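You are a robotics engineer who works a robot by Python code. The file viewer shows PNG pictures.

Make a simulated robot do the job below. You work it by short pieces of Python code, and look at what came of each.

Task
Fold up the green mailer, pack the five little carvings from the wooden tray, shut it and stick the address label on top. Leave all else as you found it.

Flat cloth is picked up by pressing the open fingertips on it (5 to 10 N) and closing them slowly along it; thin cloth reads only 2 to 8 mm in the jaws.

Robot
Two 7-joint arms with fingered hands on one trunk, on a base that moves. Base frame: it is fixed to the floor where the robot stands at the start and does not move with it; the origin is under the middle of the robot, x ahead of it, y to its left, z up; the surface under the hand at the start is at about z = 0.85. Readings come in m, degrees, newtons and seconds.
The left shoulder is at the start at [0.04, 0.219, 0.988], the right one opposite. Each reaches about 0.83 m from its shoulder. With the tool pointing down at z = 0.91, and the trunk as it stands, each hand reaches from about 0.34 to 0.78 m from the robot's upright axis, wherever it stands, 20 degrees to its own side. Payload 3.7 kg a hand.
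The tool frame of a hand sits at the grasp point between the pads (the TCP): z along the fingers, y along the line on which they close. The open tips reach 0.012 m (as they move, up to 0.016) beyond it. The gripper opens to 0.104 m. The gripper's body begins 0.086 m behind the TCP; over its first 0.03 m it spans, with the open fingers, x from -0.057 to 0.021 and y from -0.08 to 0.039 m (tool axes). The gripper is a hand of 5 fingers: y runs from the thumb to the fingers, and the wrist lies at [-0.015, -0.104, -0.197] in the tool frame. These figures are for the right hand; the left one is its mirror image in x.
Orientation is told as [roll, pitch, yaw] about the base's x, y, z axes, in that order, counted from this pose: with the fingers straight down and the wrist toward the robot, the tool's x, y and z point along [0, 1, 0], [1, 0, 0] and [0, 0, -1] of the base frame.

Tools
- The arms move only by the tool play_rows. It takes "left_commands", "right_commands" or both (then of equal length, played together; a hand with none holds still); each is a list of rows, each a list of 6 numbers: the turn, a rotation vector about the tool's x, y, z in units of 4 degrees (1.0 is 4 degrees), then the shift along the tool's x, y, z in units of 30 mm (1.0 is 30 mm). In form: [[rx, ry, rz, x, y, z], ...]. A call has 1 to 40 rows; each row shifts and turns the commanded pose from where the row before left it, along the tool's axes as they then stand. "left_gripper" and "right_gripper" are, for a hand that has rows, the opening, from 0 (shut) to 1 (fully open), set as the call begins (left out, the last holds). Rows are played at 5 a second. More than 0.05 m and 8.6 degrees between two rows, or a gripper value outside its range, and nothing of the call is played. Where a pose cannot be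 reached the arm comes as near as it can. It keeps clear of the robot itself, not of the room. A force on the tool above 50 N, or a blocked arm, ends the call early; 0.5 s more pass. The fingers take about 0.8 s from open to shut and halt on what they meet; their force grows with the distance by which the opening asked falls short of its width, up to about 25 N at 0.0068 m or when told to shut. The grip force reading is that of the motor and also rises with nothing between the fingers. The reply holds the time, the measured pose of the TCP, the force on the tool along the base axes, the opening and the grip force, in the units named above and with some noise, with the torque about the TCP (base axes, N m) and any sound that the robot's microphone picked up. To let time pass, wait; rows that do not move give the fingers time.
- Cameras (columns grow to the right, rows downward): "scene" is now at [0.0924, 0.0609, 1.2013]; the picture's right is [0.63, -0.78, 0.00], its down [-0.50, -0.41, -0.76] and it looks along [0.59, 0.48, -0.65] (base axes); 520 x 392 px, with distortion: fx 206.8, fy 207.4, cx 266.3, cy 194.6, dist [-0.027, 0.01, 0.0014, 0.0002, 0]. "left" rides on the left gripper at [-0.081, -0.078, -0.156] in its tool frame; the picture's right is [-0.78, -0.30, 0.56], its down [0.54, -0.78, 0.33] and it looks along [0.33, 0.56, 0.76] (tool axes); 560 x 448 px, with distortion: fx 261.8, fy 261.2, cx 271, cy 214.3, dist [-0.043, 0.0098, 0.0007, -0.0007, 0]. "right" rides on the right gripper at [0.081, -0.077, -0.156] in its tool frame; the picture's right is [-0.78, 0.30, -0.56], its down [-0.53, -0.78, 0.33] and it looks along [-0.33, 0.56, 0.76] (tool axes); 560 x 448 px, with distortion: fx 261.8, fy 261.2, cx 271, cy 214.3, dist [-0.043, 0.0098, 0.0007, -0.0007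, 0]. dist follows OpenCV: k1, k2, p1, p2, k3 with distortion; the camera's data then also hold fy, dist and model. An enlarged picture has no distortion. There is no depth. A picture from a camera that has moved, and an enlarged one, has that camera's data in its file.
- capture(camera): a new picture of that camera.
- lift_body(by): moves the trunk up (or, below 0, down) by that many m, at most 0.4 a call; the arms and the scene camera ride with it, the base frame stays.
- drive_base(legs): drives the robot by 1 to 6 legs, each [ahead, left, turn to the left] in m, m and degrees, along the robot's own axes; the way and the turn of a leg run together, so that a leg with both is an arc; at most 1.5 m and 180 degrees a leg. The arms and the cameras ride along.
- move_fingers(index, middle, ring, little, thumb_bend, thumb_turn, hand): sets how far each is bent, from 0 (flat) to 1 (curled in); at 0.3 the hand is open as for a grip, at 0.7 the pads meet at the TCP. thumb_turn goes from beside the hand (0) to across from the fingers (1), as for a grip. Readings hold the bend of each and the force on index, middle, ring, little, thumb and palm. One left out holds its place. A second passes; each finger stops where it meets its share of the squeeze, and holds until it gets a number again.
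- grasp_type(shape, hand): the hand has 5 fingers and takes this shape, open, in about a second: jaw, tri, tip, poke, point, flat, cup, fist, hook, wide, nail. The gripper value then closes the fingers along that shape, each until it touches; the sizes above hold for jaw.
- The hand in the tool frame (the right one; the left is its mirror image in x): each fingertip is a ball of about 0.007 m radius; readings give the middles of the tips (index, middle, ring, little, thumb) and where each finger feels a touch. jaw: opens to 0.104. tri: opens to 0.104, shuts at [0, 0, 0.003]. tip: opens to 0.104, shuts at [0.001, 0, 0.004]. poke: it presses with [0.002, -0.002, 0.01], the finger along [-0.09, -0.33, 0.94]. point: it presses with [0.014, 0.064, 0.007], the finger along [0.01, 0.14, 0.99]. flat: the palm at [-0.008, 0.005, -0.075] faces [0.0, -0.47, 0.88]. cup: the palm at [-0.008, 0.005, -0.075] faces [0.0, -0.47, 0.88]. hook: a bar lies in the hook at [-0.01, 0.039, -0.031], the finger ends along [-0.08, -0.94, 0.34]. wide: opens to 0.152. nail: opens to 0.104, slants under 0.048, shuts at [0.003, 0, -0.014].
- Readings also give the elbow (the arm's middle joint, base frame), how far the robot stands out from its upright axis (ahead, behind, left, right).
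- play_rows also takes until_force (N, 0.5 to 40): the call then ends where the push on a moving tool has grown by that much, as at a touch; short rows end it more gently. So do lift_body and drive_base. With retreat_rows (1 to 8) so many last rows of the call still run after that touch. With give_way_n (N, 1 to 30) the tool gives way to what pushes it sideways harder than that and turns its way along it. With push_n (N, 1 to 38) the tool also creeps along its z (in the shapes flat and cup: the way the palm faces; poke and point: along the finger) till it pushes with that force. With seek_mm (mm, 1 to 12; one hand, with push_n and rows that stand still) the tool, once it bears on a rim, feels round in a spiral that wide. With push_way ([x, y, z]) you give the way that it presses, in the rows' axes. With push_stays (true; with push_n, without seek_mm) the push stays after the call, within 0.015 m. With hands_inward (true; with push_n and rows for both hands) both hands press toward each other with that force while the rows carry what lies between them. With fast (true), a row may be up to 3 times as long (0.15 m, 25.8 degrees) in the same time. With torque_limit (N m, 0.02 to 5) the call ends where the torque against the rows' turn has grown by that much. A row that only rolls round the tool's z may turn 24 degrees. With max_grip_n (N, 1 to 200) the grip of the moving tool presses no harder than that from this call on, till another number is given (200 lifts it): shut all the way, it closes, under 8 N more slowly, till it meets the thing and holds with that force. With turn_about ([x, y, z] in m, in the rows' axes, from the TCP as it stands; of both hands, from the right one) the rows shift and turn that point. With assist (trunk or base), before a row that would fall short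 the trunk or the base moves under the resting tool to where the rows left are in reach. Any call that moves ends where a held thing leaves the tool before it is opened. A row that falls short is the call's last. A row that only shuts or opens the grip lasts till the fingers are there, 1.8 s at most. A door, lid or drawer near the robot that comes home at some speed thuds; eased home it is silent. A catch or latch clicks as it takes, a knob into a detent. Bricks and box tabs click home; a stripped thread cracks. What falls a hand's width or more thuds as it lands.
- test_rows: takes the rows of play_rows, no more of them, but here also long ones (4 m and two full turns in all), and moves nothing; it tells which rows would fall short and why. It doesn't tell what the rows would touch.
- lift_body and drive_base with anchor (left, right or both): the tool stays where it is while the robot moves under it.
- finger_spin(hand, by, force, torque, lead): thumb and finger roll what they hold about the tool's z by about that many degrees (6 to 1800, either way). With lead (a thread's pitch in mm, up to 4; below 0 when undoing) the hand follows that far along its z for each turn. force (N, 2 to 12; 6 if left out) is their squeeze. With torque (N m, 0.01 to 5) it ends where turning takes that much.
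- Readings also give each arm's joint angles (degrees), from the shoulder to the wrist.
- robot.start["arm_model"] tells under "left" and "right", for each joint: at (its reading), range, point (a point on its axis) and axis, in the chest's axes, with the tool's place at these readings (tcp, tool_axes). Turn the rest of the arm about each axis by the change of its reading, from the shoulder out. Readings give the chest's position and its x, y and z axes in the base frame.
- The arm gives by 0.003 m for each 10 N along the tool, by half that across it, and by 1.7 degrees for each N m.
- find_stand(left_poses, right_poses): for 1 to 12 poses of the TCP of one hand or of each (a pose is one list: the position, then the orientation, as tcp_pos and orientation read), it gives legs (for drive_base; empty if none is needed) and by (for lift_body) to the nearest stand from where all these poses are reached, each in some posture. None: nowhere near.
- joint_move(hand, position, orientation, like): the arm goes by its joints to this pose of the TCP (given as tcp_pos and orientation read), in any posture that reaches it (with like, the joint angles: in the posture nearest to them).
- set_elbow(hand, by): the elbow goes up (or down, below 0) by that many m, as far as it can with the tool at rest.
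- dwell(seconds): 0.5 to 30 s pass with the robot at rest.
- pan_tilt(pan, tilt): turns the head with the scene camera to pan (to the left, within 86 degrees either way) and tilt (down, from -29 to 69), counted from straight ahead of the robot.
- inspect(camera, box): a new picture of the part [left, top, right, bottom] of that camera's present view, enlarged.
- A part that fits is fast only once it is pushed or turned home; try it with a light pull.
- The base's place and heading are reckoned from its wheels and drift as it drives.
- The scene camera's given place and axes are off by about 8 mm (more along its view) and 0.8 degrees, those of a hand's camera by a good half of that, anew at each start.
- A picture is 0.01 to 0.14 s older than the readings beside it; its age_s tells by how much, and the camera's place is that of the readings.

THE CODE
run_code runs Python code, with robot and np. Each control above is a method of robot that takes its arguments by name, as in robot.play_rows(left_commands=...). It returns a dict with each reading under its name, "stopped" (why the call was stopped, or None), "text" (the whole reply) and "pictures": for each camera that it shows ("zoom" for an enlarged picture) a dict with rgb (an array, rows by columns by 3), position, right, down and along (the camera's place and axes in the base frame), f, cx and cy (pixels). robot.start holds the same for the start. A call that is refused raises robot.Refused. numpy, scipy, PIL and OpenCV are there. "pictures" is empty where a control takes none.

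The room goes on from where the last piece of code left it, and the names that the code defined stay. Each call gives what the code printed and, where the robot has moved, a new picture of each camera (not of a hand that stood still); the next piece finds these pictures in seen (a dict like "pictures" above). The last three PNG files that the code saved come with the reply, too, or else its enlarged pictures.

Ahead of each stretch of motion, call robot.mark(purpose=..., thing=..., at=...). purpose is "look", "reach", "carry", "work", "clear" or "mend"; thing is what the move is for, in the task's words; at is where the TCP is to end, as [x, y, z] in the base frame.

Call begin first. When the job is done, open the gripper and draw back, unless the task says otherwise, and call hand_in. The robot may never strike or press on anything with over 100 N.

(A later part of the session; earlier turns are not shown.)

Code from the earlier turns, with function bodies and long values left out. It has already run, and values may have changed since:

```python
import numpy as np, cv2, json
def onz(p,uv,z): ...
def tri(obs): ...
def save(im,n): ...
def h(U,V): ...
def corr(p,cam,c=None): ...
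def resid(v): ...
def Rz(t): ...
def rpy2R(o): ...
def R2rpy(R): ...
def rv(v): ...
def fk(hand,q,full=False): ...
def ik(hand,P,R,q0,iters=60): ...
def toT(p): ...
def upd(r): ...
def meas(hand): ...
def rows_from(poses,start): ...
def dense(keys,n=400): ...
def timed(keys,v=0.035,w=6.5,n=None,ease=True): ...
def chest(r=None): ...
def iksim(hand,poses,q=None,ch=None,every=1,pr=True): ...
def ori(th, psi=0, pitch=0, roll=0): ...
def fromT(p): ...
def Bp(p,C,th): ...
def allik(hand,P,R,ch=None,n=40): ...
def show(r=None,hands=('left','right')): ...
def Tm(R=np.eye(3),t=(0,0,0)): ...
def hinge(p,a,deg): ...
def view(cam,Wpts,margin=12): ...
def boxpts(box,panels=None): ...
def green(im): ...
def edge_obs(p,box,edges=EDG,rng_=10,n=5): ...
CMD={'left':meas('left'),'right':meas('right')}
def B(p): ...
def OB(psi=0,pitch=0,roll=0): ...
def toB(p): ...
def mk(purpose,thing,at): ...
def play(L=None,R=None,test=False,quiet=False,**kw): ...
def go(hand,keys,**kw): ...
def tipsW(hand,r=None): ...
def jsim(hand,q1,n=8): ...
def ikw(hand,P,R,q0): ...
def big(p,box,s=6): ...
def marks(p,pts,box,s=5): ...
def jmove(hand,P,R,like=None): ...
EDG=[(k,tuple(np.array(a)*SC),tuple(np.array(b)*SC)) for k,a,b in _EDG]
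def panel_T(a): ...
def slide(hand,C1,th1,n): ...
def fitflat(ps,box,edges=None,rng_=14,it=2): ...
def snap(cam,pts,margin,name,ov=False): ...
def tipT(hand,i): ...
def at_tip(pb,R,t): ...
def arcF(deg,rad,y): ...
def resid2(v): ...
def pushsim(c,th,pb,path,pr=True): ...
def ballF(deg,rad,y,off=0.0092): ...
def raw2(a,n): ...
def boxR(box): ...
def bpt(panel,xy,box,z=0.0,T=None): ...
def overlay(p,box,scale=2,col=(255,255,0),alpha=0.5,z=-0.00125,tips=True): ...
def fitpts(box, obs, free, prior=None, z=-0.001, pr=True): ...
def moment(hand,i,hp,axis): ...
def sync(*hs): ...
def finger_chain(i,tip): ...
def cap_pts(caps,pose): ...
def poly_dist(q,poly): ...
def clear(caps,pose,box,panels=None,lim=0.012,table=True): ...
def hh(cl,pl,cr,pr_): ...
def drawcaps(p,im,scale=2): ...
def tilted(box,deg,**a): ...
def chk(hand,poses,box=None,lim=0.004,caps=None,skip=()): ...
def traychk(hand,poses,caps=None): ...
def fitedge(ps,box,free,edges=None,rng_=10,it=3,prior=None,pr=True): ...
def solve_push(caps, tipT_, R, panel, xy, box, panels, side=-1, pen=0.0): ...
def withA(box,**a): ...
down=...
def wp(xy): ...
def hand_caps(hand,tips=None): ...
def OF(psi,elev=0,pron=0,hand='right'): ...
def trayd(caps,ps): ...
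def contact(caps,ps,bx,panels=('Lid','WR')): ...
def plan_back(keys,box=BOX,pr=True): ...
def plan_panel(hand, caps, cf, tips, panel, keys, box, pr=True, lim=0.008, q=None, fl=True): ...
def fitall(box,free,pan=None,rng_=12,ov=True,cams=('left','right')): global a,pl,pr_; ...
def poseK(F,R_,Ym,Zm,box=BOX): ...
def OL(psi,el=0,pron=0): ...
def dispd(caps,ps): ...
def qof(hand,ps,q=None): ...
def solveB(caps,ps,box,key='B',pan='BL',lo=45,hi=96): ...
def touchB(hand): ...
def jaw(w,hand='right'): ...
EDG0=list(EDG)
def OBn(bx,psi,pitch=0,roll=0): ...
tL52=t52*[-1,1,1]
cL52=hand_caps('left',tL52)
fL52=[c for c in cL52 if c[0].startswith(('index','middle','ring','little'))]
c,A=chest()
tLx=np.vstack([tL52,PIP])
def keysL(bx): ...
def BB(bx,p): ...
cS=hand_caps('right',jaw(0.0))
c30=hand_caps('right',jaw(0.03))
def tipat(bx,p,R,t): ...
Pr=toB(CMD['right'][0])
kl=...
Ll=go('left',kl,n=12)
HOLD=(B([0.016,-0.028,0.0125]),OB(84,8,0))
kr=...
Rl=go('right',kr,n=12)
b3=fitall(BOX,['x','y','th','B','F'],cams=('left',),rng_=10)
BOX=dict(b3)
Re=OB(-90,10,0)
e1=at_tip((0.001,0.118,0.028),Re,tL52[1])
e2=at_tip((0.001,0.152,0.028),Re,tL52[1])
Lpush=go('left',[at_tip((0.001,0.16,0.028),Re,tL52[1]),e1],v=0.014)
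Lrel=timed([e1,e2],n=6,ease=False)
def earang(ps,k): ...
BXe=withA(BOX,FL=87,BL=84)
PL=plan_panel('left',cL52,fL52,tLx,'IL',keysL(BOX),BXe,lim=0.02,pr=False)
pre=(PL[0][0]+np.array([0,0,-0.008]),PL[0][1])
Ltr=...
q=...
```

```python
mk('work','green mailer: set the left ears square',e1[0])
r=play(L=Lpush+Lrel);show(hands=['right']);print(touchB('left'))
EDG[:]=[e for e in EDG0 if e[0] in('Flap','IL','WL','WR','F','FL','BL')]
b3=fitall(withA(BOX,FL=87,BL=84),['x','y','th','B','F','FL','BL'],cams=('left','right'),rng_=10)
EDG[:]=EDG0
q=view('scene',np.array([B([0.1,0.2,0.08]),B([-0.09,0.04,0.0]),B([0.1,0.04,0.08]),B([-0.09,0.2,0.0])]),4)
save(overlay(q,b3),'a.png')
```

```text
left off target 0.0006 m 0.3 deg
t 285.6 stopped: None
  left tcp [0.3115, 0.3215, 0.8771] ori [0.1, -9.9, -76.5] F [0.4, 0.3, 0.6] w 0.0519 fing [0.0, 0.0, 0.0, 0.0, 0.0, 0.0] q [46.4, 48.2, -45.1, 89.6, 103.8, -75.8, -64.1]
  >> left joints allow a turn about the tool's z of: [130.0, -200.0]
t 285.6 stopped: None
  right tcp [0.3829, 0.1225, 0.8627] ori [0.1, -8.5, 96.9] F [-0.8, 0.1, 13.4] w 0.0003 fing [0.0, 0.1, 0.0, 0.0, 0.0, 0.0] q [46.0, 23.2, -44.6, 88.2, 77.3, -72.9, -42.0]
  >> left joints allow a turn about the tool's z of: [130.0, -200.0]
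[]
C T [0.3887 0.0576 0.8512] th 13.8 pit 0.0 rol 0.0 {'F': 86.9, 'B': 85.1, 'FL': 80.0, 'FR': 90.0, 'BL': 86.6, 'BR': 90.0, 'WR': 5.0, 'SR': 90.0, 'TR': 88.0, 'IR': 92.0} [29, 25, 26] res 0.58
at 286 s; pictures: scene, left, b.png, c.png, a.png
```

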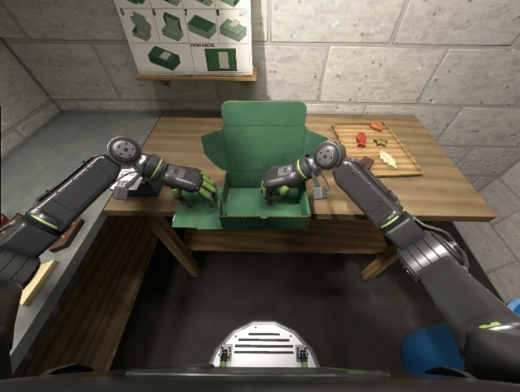

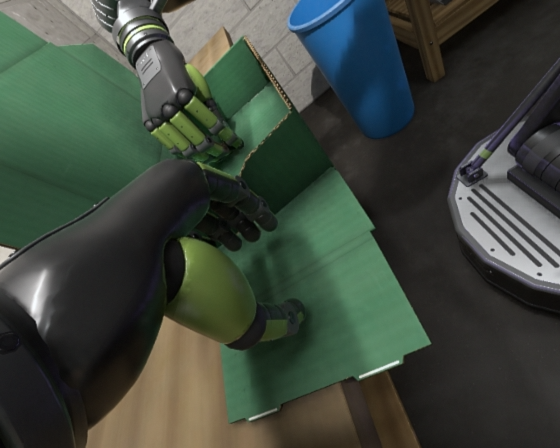

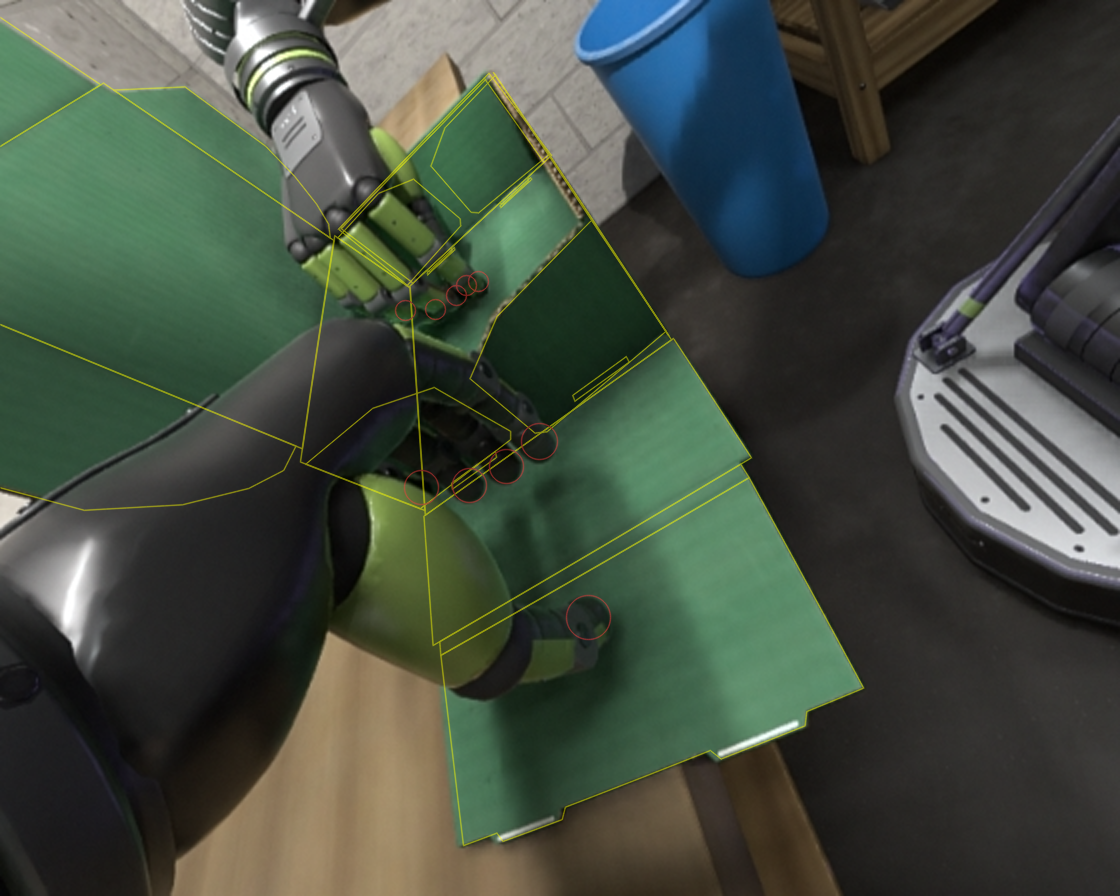

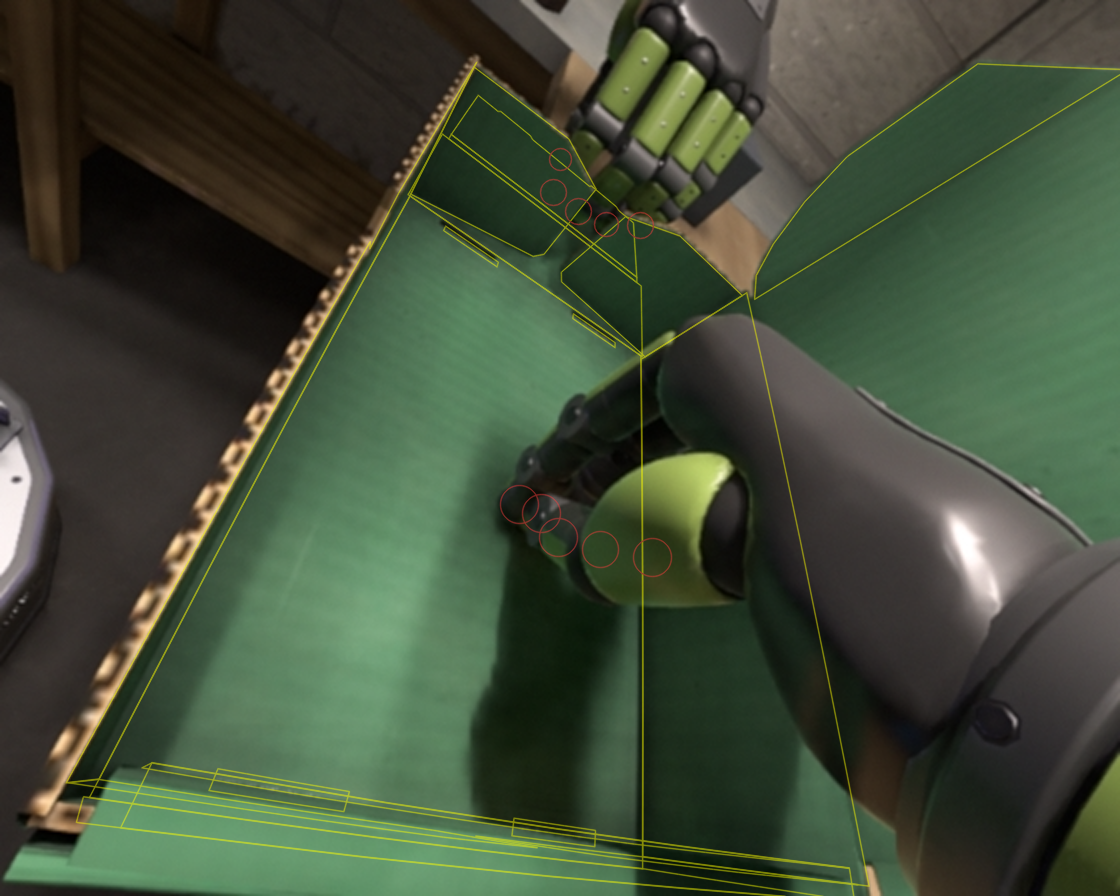

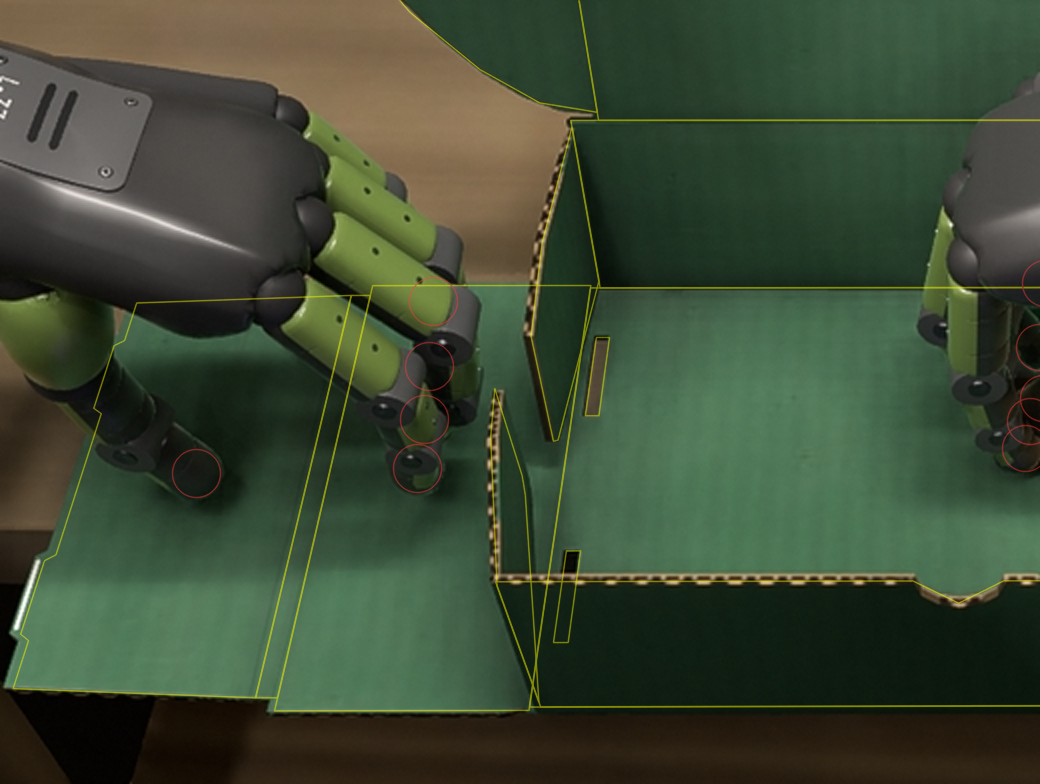

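```python
BOX=dict(b3);RB=Rz(BOX['th']);sync('left')
PL=plan_panel('left',cL52,fL52,tLx,'IL',keysL(BOX),BOX,lim=0.02,pr=False)
pre=(PL[0][0]+np.array([0,0,-0.007]),PL[0][1])
Ltr=go('left',[(B([-0.02,0.20,0.036]),OB(-84,11)),(B([-0.095,0.218,0.038]),OB(-62,18)),(B([-0.135,0.235,-0.01]),OB(-41,36)),(B([-0.124,0.24,-0.080]),OB(-29,49)),pre],v=0.032,w=6.5)
chk('left',Ltr,BOX,lim=0.012,caps=cL52)
mk('reach','green mailer: under the left side flap',pre[0])
r=play(L=Ltr);show(hands=['right']);print(touchB('left'),r['left_elbow'])
b3=fitall(BOX,['x','y','th'],cams=('right',),rng_=6)
```

```text
left near: {0: [('FL', 'middle2', 11.9)], 13: [('IL', 'middle1', 7.1)], 14: [('IL', 'middle1', 7.0)]}
  left off target 0.0022 m 0.1 deg
t 289.6 stopped: None
  left tcp [0.2395, 0.3581, 0.7657] ori [-0.1, -50.0, -14.0] F [0.2, 0.4, -0.9] w 0.0521 fing [0.1, 0.0, 0.0, 0.1, 0.0, 0.0] q [-24.4, 14.6, 12.6, 102.4, 115.7, -36.5, -101.1]
  >> left joints allow a turn about the tool's z of: [290.0, -130.0]
t 289.6 stopped: None
  right tcp [0.3828, 0.1224, 0.8627] ori [-0.1, -8.4, 96.8] F [0.1, 0.8, 14.7] w 0.0003 fing [0.0, 0.0, 0.0, 0.1, 0.1, 0.1] q [46.1, 23.1, -44.6, 87.8, 77.3, -72.9, -42.3]
  >> left joints allow a turn about the tool's z of: [290.0, -130.0]
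[] [-0.2295, 0.3129, 0.8789]
C T [0.3897 0.0587 0.8512] th 13.7 pit 0.0 rol 0.0 {'F': 86.9, 'B': 85.1, 'FL': 80.0, 'FR': 90.0, 'BL': 86.6, 'BR': 90.0, 'WR': 5.0, 'SR': 90.0, 'TR': 88.0, 'IR': 92.0} [37, 30] res 0.75
at 290 s; pictures: scene, left, a.png, b.png, c.png
```

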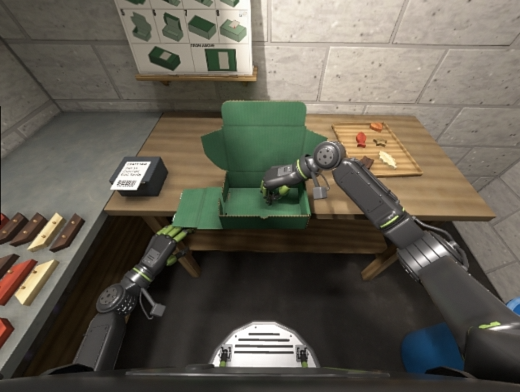

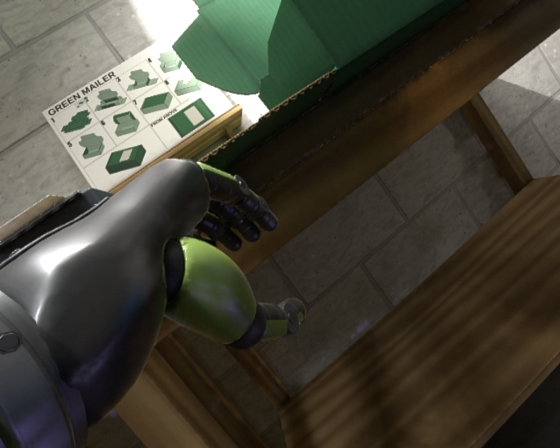

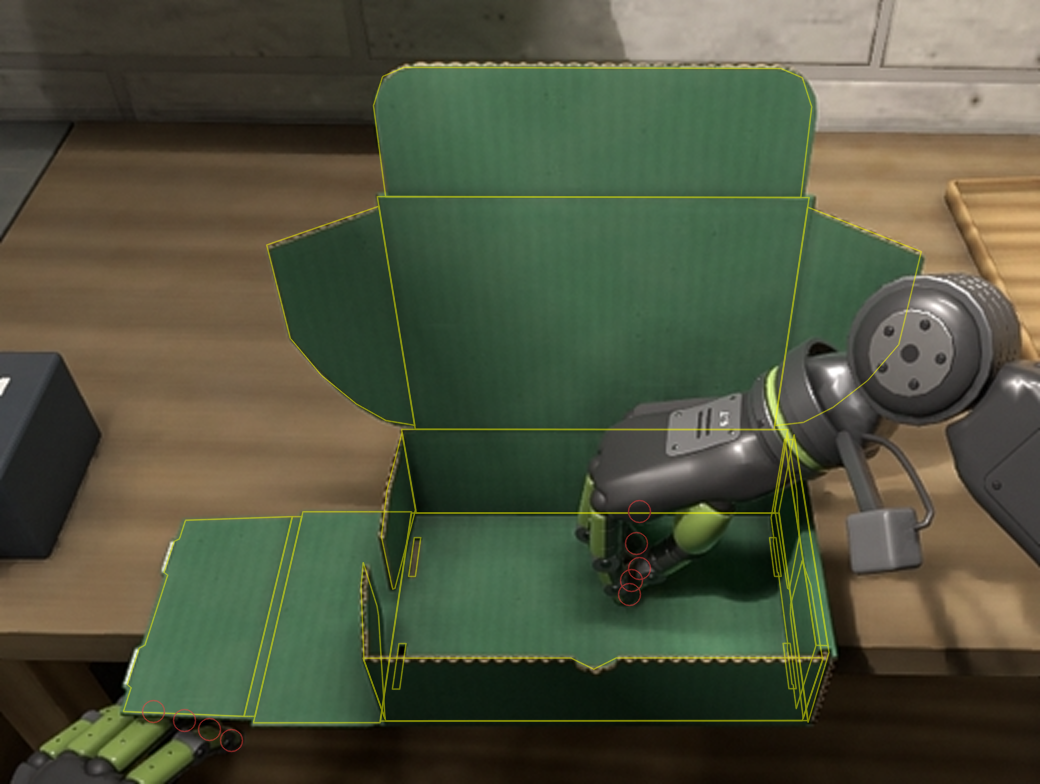

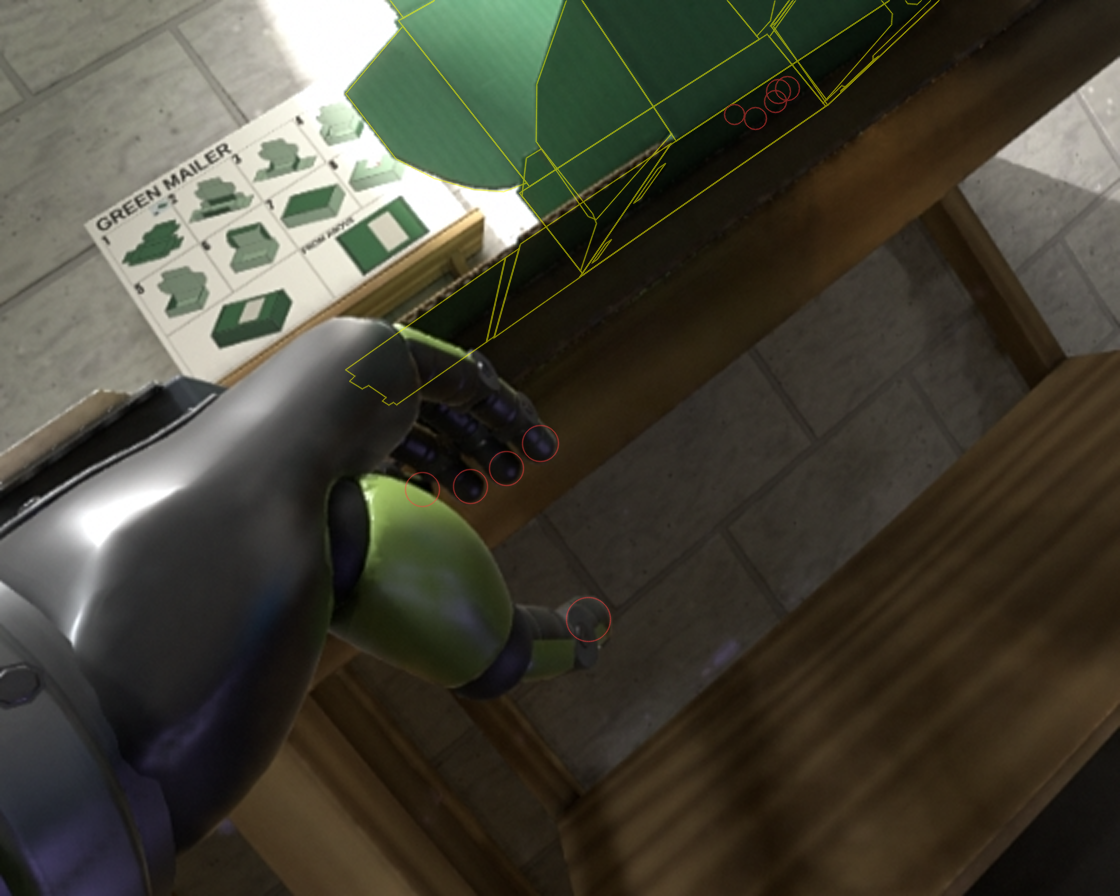

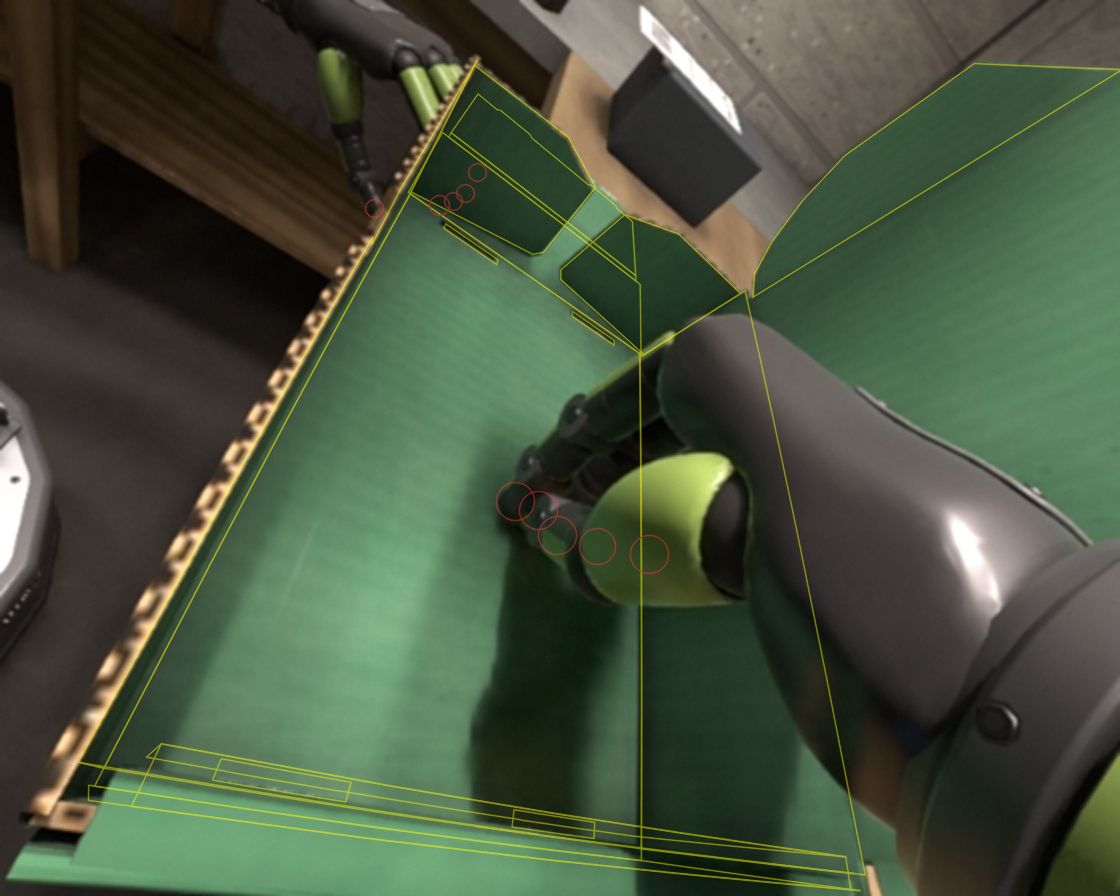

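```python
dpts=np.array([fromT([n,t,z]) for n in(0.36,0.55) for t in (0.38,0.52) for z in (0.85,0.94)])
LB1=view('scene',dpts,4);LB2=view('right',dpts,6);LB3=corr(robot.capture(camera='left')['pictures']['left'],'left')
Lr=go('left',PL[:5],v=0.02,w=5.0);print(len(Lr))
mk('work','green mailer: raise the left side wall',Lr[-1][0])
r=play(L=Lr);show(hands=['right']);print(touchB('left'),r['left_elbow'])
EDG[:]=[e for e in EDG0 if e[0] in('Flap','WL','WR','F')]
b3=fitall(withA(BOX,SL=52,TL=8,IL=7,FL=86),['x','y','th'],cams=('left',),rng_=6)
EDG[:]=EDG0
```

```text
13
  left off target 0.0016 m 0.3 deg
t 293.3 stopped: None
  left tcp [0.2807, 0.3591, 0.9354] ori [0.2, -38.1, -60.1] F [-0.3, 2.3, 0.7] w 0.052 fing [0.0, 1.3, 0.0, 0.0, 0.1, 0.0] q [14.3, 50.4, -6.6, 96.4, 120.5, -69.2, -69.5]
  >> left joints allow a turn about the tool's z of: [130.0, -50.0]
t 293.3 stopped: None
  right tcp [0.3829, 0.1227, 0.8626] ori [0.0, -8.4, 96.8] F [-2.4, -1.0, 15.1] w 0.0003 fing [0.0, 0.0, 0.0, 0.0, 0.1, 0.0] q [46.2, 23.1, -44.6, 87.9, 77.4, -73.1, -42.1]
  >> left joints allow a turn about the tool's z of: [130.0, -50.0]
[None, [-0.0118, 0.1949, 0.1198], None, None, None] [-0.0965, 0.5068, 0.9737]
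C T [0.3883 0.0579 0.8512] th 13.4 pit 0.0 rol 0.0 {'F': 86.9, 'B': 85.1, 'FL': 86.0, 'FR': 90.0, 'BL': 86.6, 'BR': 90.0, 'WR': 5.0, 'SL': 52.0, 'SR': 90.0, 'TL': 8.0, 'TR': 88.0, 'IL': 7.0, 'IR': 92.0} [21, 15] res 0.41
at 293 s; pictures: scene, left, a.png, b.png, c.png
```

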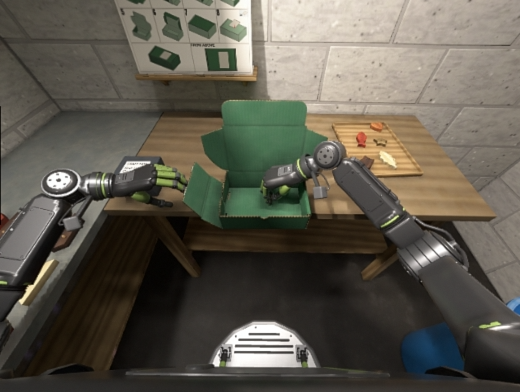

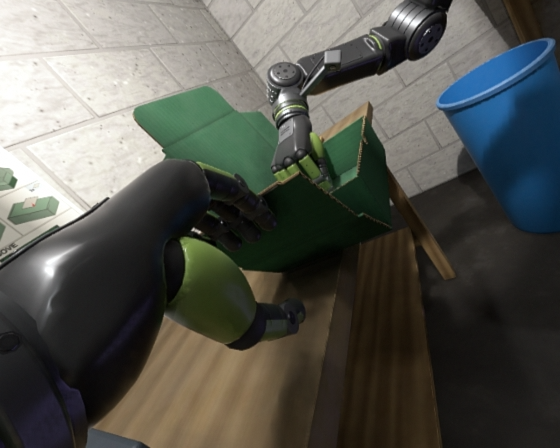

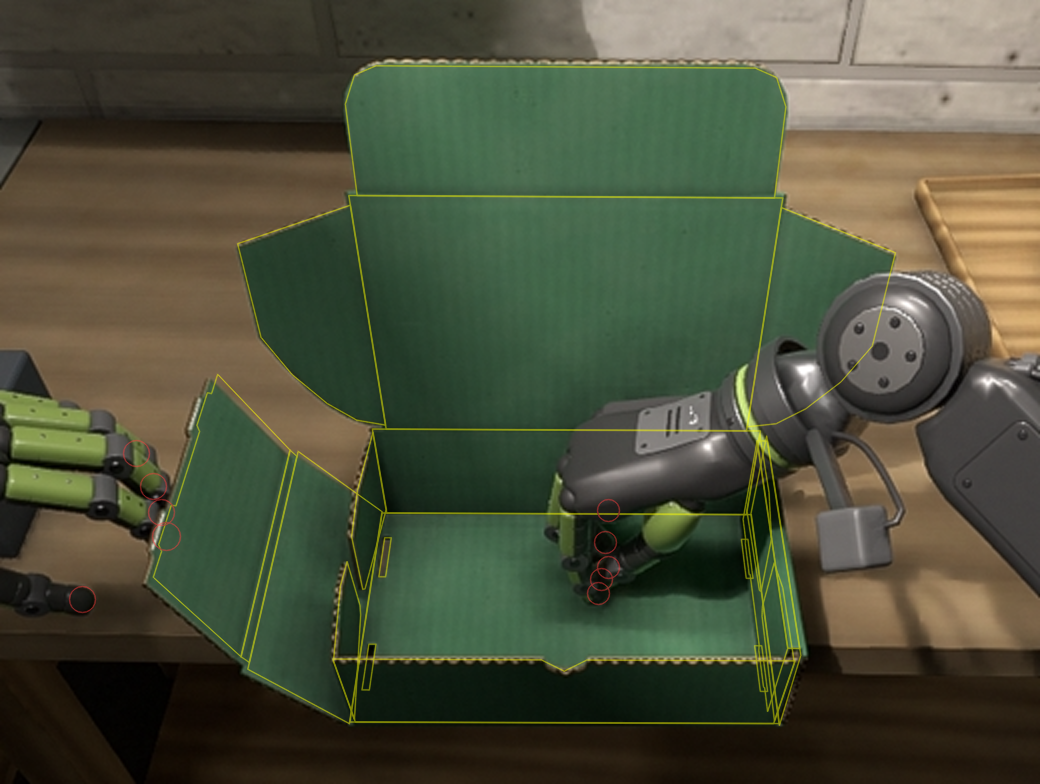

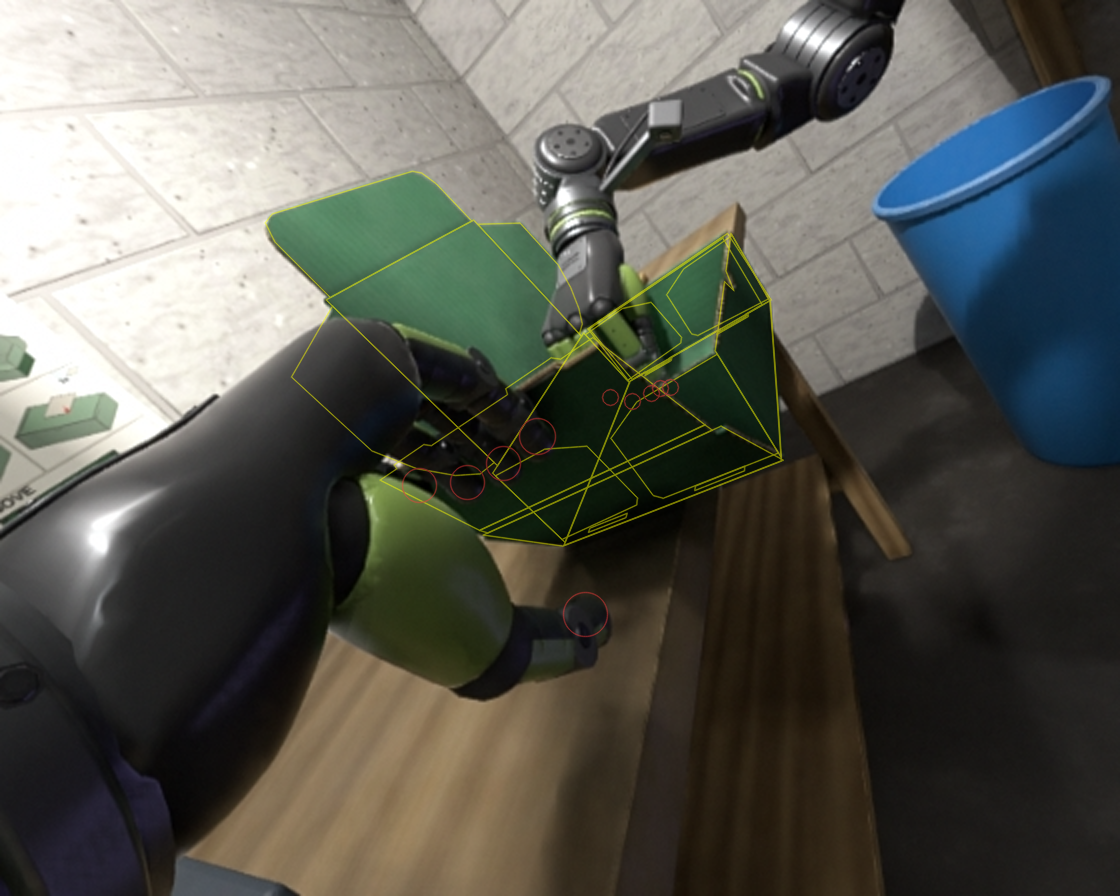

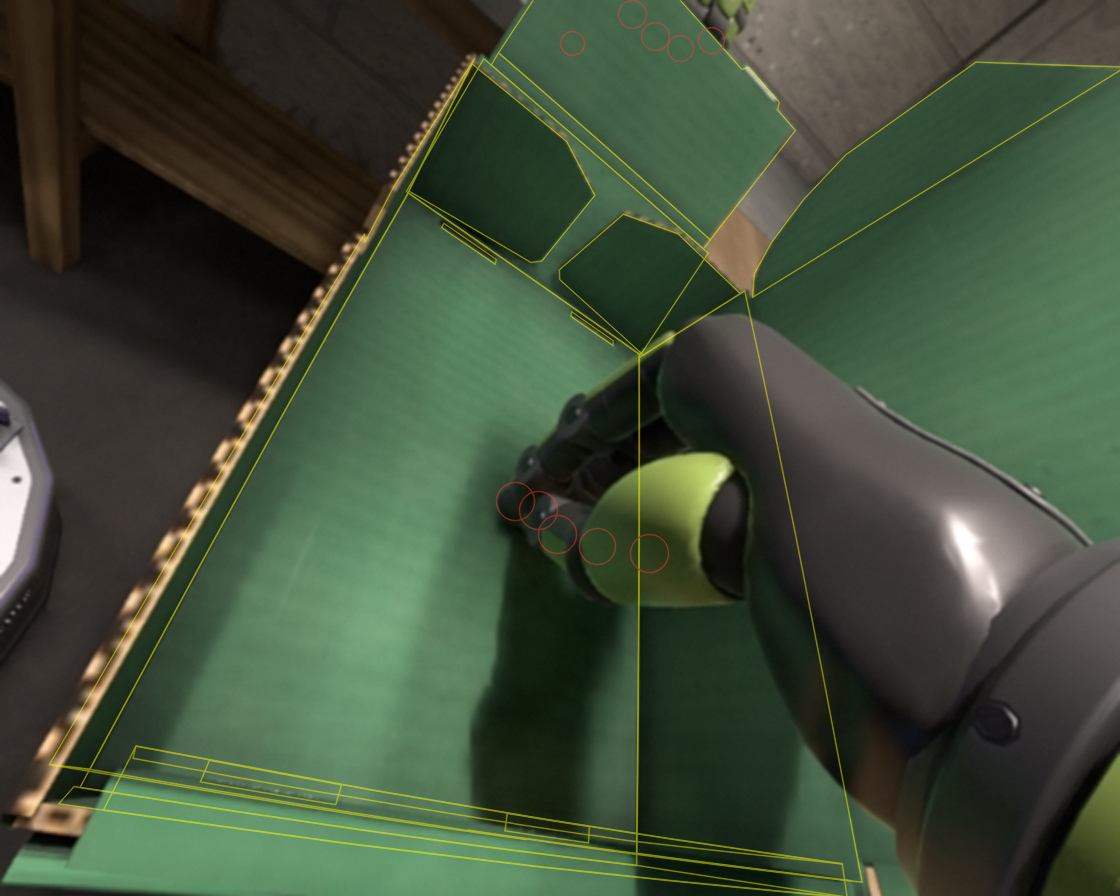

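```python
sync('left')
Lr=go('left',PL[5:],v=0.016,w=4.2);print(len(Lr))
mk('work','green mailer: roll the left inner wall over the ears',Lr[-1][0])
r=play(L=Lr);show(hands=['right']);print(touchB('left'),np.round(toB(tipsW('left')),4))
EDG[:]=[e for e in EDG0 if e[0] in('Flap','WL','WR','F')]
b3=fitall(withA(BOX,SL=89,TL=90,IL=25,FL=90,BL=90),['x','y','th'],cams=('left',),rng_=6)
EDG[:]=EDG0
ptsL=np.array([B([x,y,z]) for x in(-0.08,0.08) for y in (0.125,0.04) for z in (0,0.08)])
snap('right',ptsL,4,'c.png')
```

```text
16
  left off target 0.0024 m 0.4 deg
t 296.9 stopped: None
  left tcp [0.3413, 0.2344, 0.9087] ori [-0.2, -0.3, -76.3] F [-0.5, -1.0, 1.9] w 0.0527 fing [0.0, 2.3, 0.1, 0.1, 0.0, 0.0] q [53.5, 32.7, -46.1, 93.2, 85.4, -83.9, -43.2]
  >> left joints allow a turn about the tool's z of: [140.0, -110.0]
t 296.9 stopped: None
  right tcp [0.3829, 0.1224, 0.8626] ori [0.0, -8.4, 96.8] F [0.5, 0.5, 13.2] w 0.0003 fing [0.1, 0.1, 0.0, 0.0, 0.0, 0.0] q [46.0, 23.2, -44.6, 88.2, 77.2, -72.9, -42.0]
  >> left joints allow a turn about the tool's z of: [140.0, -110.0]
[None, [0.0083, 0.0618, 0.0464], None, None, None] [[-0.0087  0.0598  0.0534]
 [ 0.0088  0.0604  0.0547]
 [ 0.0256  0.061   0.0578]
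 [ 0.0394  0.0576  0.0698]
 [-0.0021  0.1278  0.0544]]
C T [0.3886 0.0604 0.8512] th 12.6 pit 0.0 rol 0.0 {'F': 86.9, 'B': 85.1, 'FL': 90.0, 'FR': 90.0, 'BL': 90.0, 'BR': 90.0, 'WR': 5.0, 'SL': 89.0, 'SR': 90.0, 'TL': 90.0, 'TR': 88.0, 'IL': 25.0, 'IR': 92.0} [12, 15] res 0.27
at 297 s; pictures: scene, left, a.png, b.png, c.png
```

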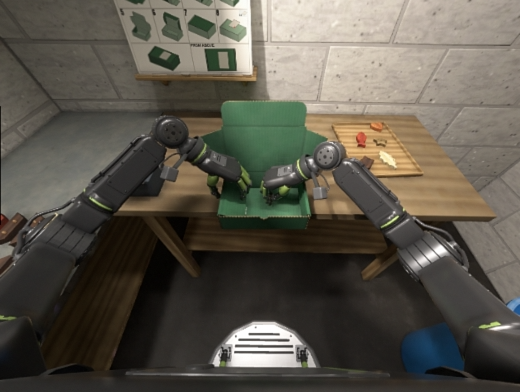

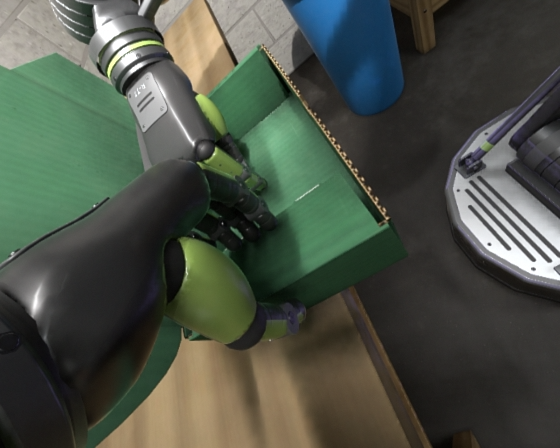

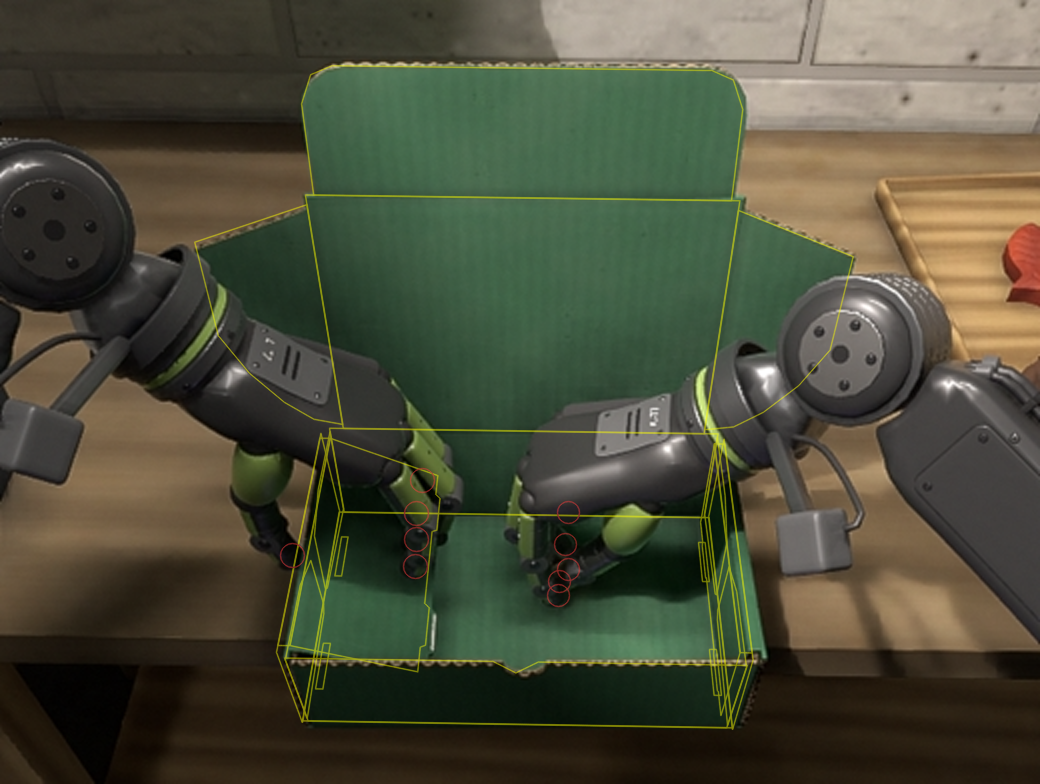

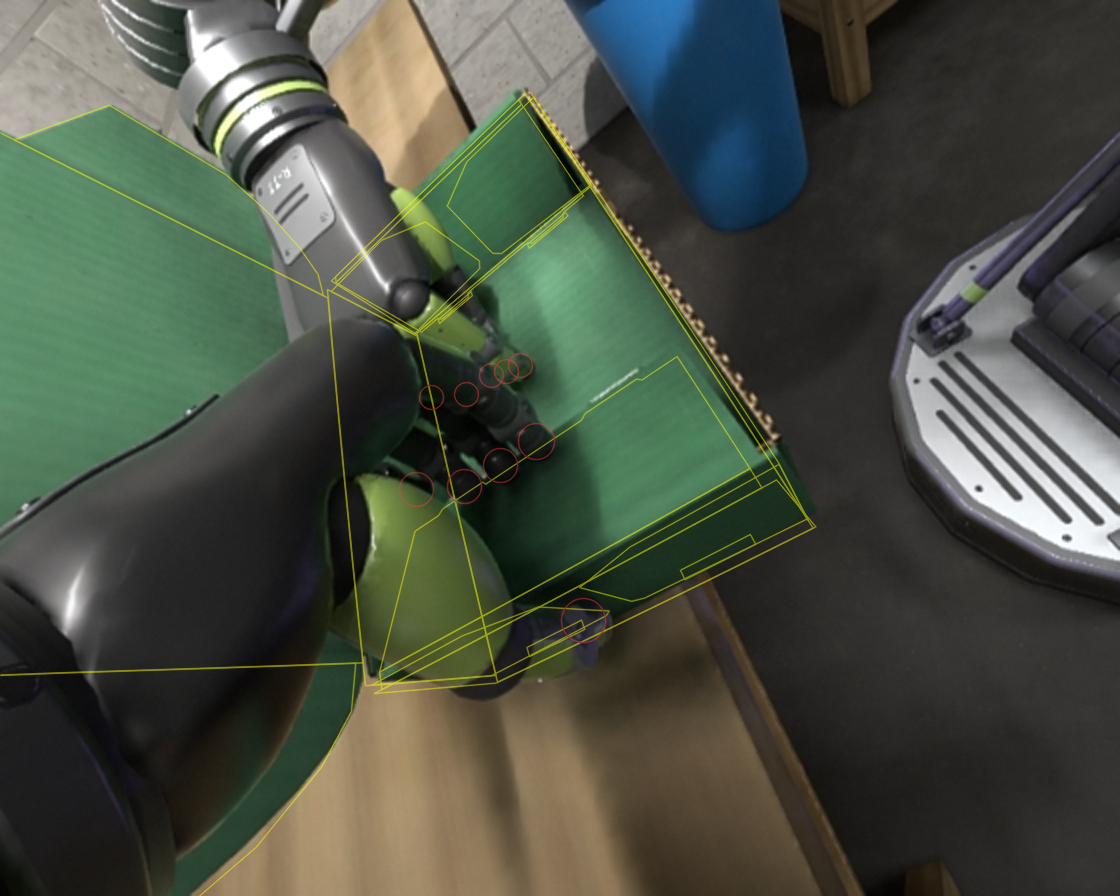

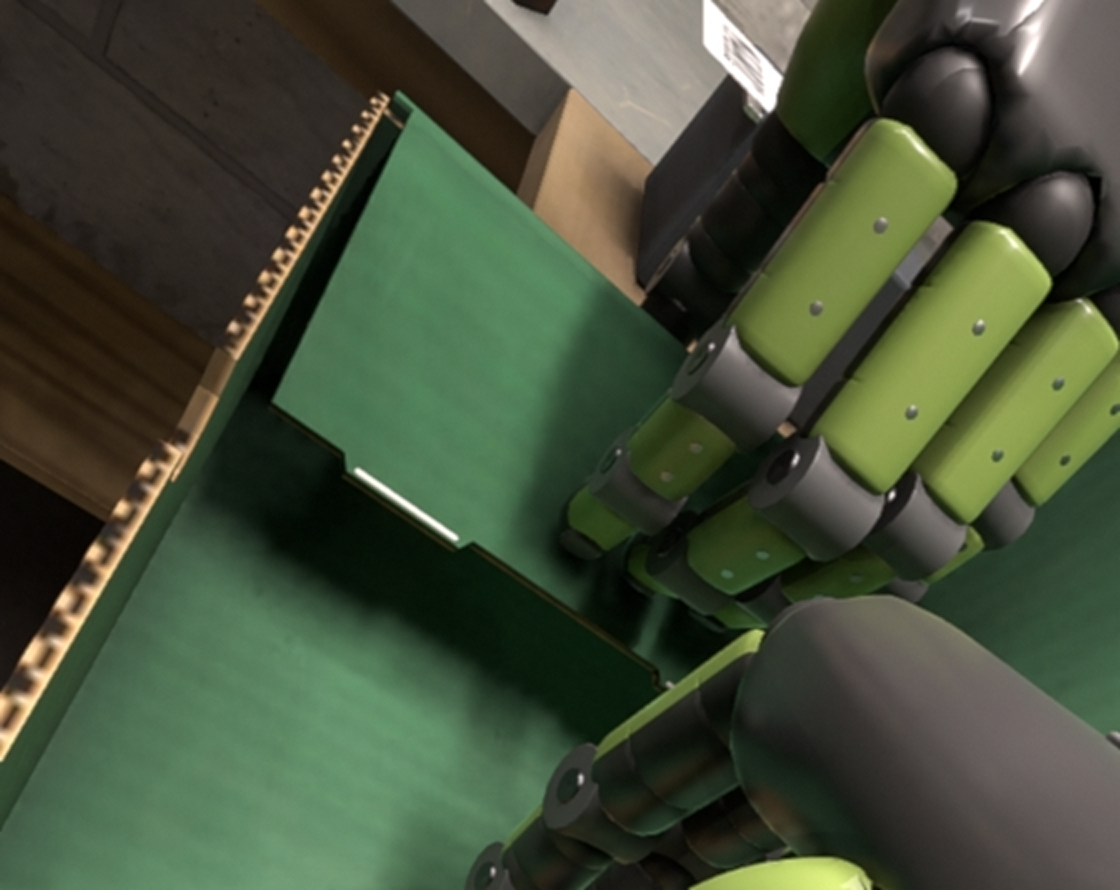

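```python
sync('left');xl=toB(CMD['left'][0])[0];Rvl=OB(-90,0,0);print(np.round(toB(CMD['left'][0]),4))
mk('work','green mailer: left inner wall',B([xl,0.116,0.018]))
r=play(L=go('left',[(B([xl,0.1035,0.040]),Rvl),(B([xl,0.1050,0.028]),Rvl),(B([xl,0.1050,0.0175]),Rvl)],n=6,ease=False),left_gripper=0.033/0.152,max_grip_n=6)
show(hands=['right']);print(touchB('left'),np.round(toB(tipsW('left')),4))
snap('right',ptsL,4,'c.png');snap('scene',ptsL,4,'a.png')
```

```text
[-0.0027  0.096   0.0577]
  left off target 0.0017 m 0.4 deg
t 298.6 stopped: None
  left tcp [0.3374, 0.2437, 0.8689] ori [-0.3, 0.2, -76.3] F [0.2, -0.3, 3.2] w 0.0312 fing [2.9, 0.0, 0.1, 0.1, 2.5, 0.0] q [49.4, 33.7, -46.9, 91.5, 83.8, -80.9, -47.6]
  >> left joints allow a turn about the tool's z of: [140.0, -120.0]
t 298.6 stopped: None
  right tcp [0.3829, 0.1224, 0.8626] ori [0.0, -8.4, 96.8] F [0.2, -0.7, 13.3] w 0.0003 fing [0.1, 0.0, 0.0, 0.1, 0.0, 0.1] q [46.0, 23.2, -44.6, 88.2, 77.2, -72.9, -42.0]
  >> left joints allow a turn about the tool's z of: [140.0, -120.0]
[[-0.0105, 0.0874, 0.0116], None, None, None, [-0.004, 0.1184, 0.0162]] [[-0.0105  0.0835  0.0129]
 [ 0.0075  0.0801  0.0142]
 [ 0.0251  0.0836  0.0177]
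 [ 0.0387  0.0815  0.0291]
 [-0.0036  0.1235  0.0151]]
at 299 s; pictures: scene, left, c.png, a.png
```

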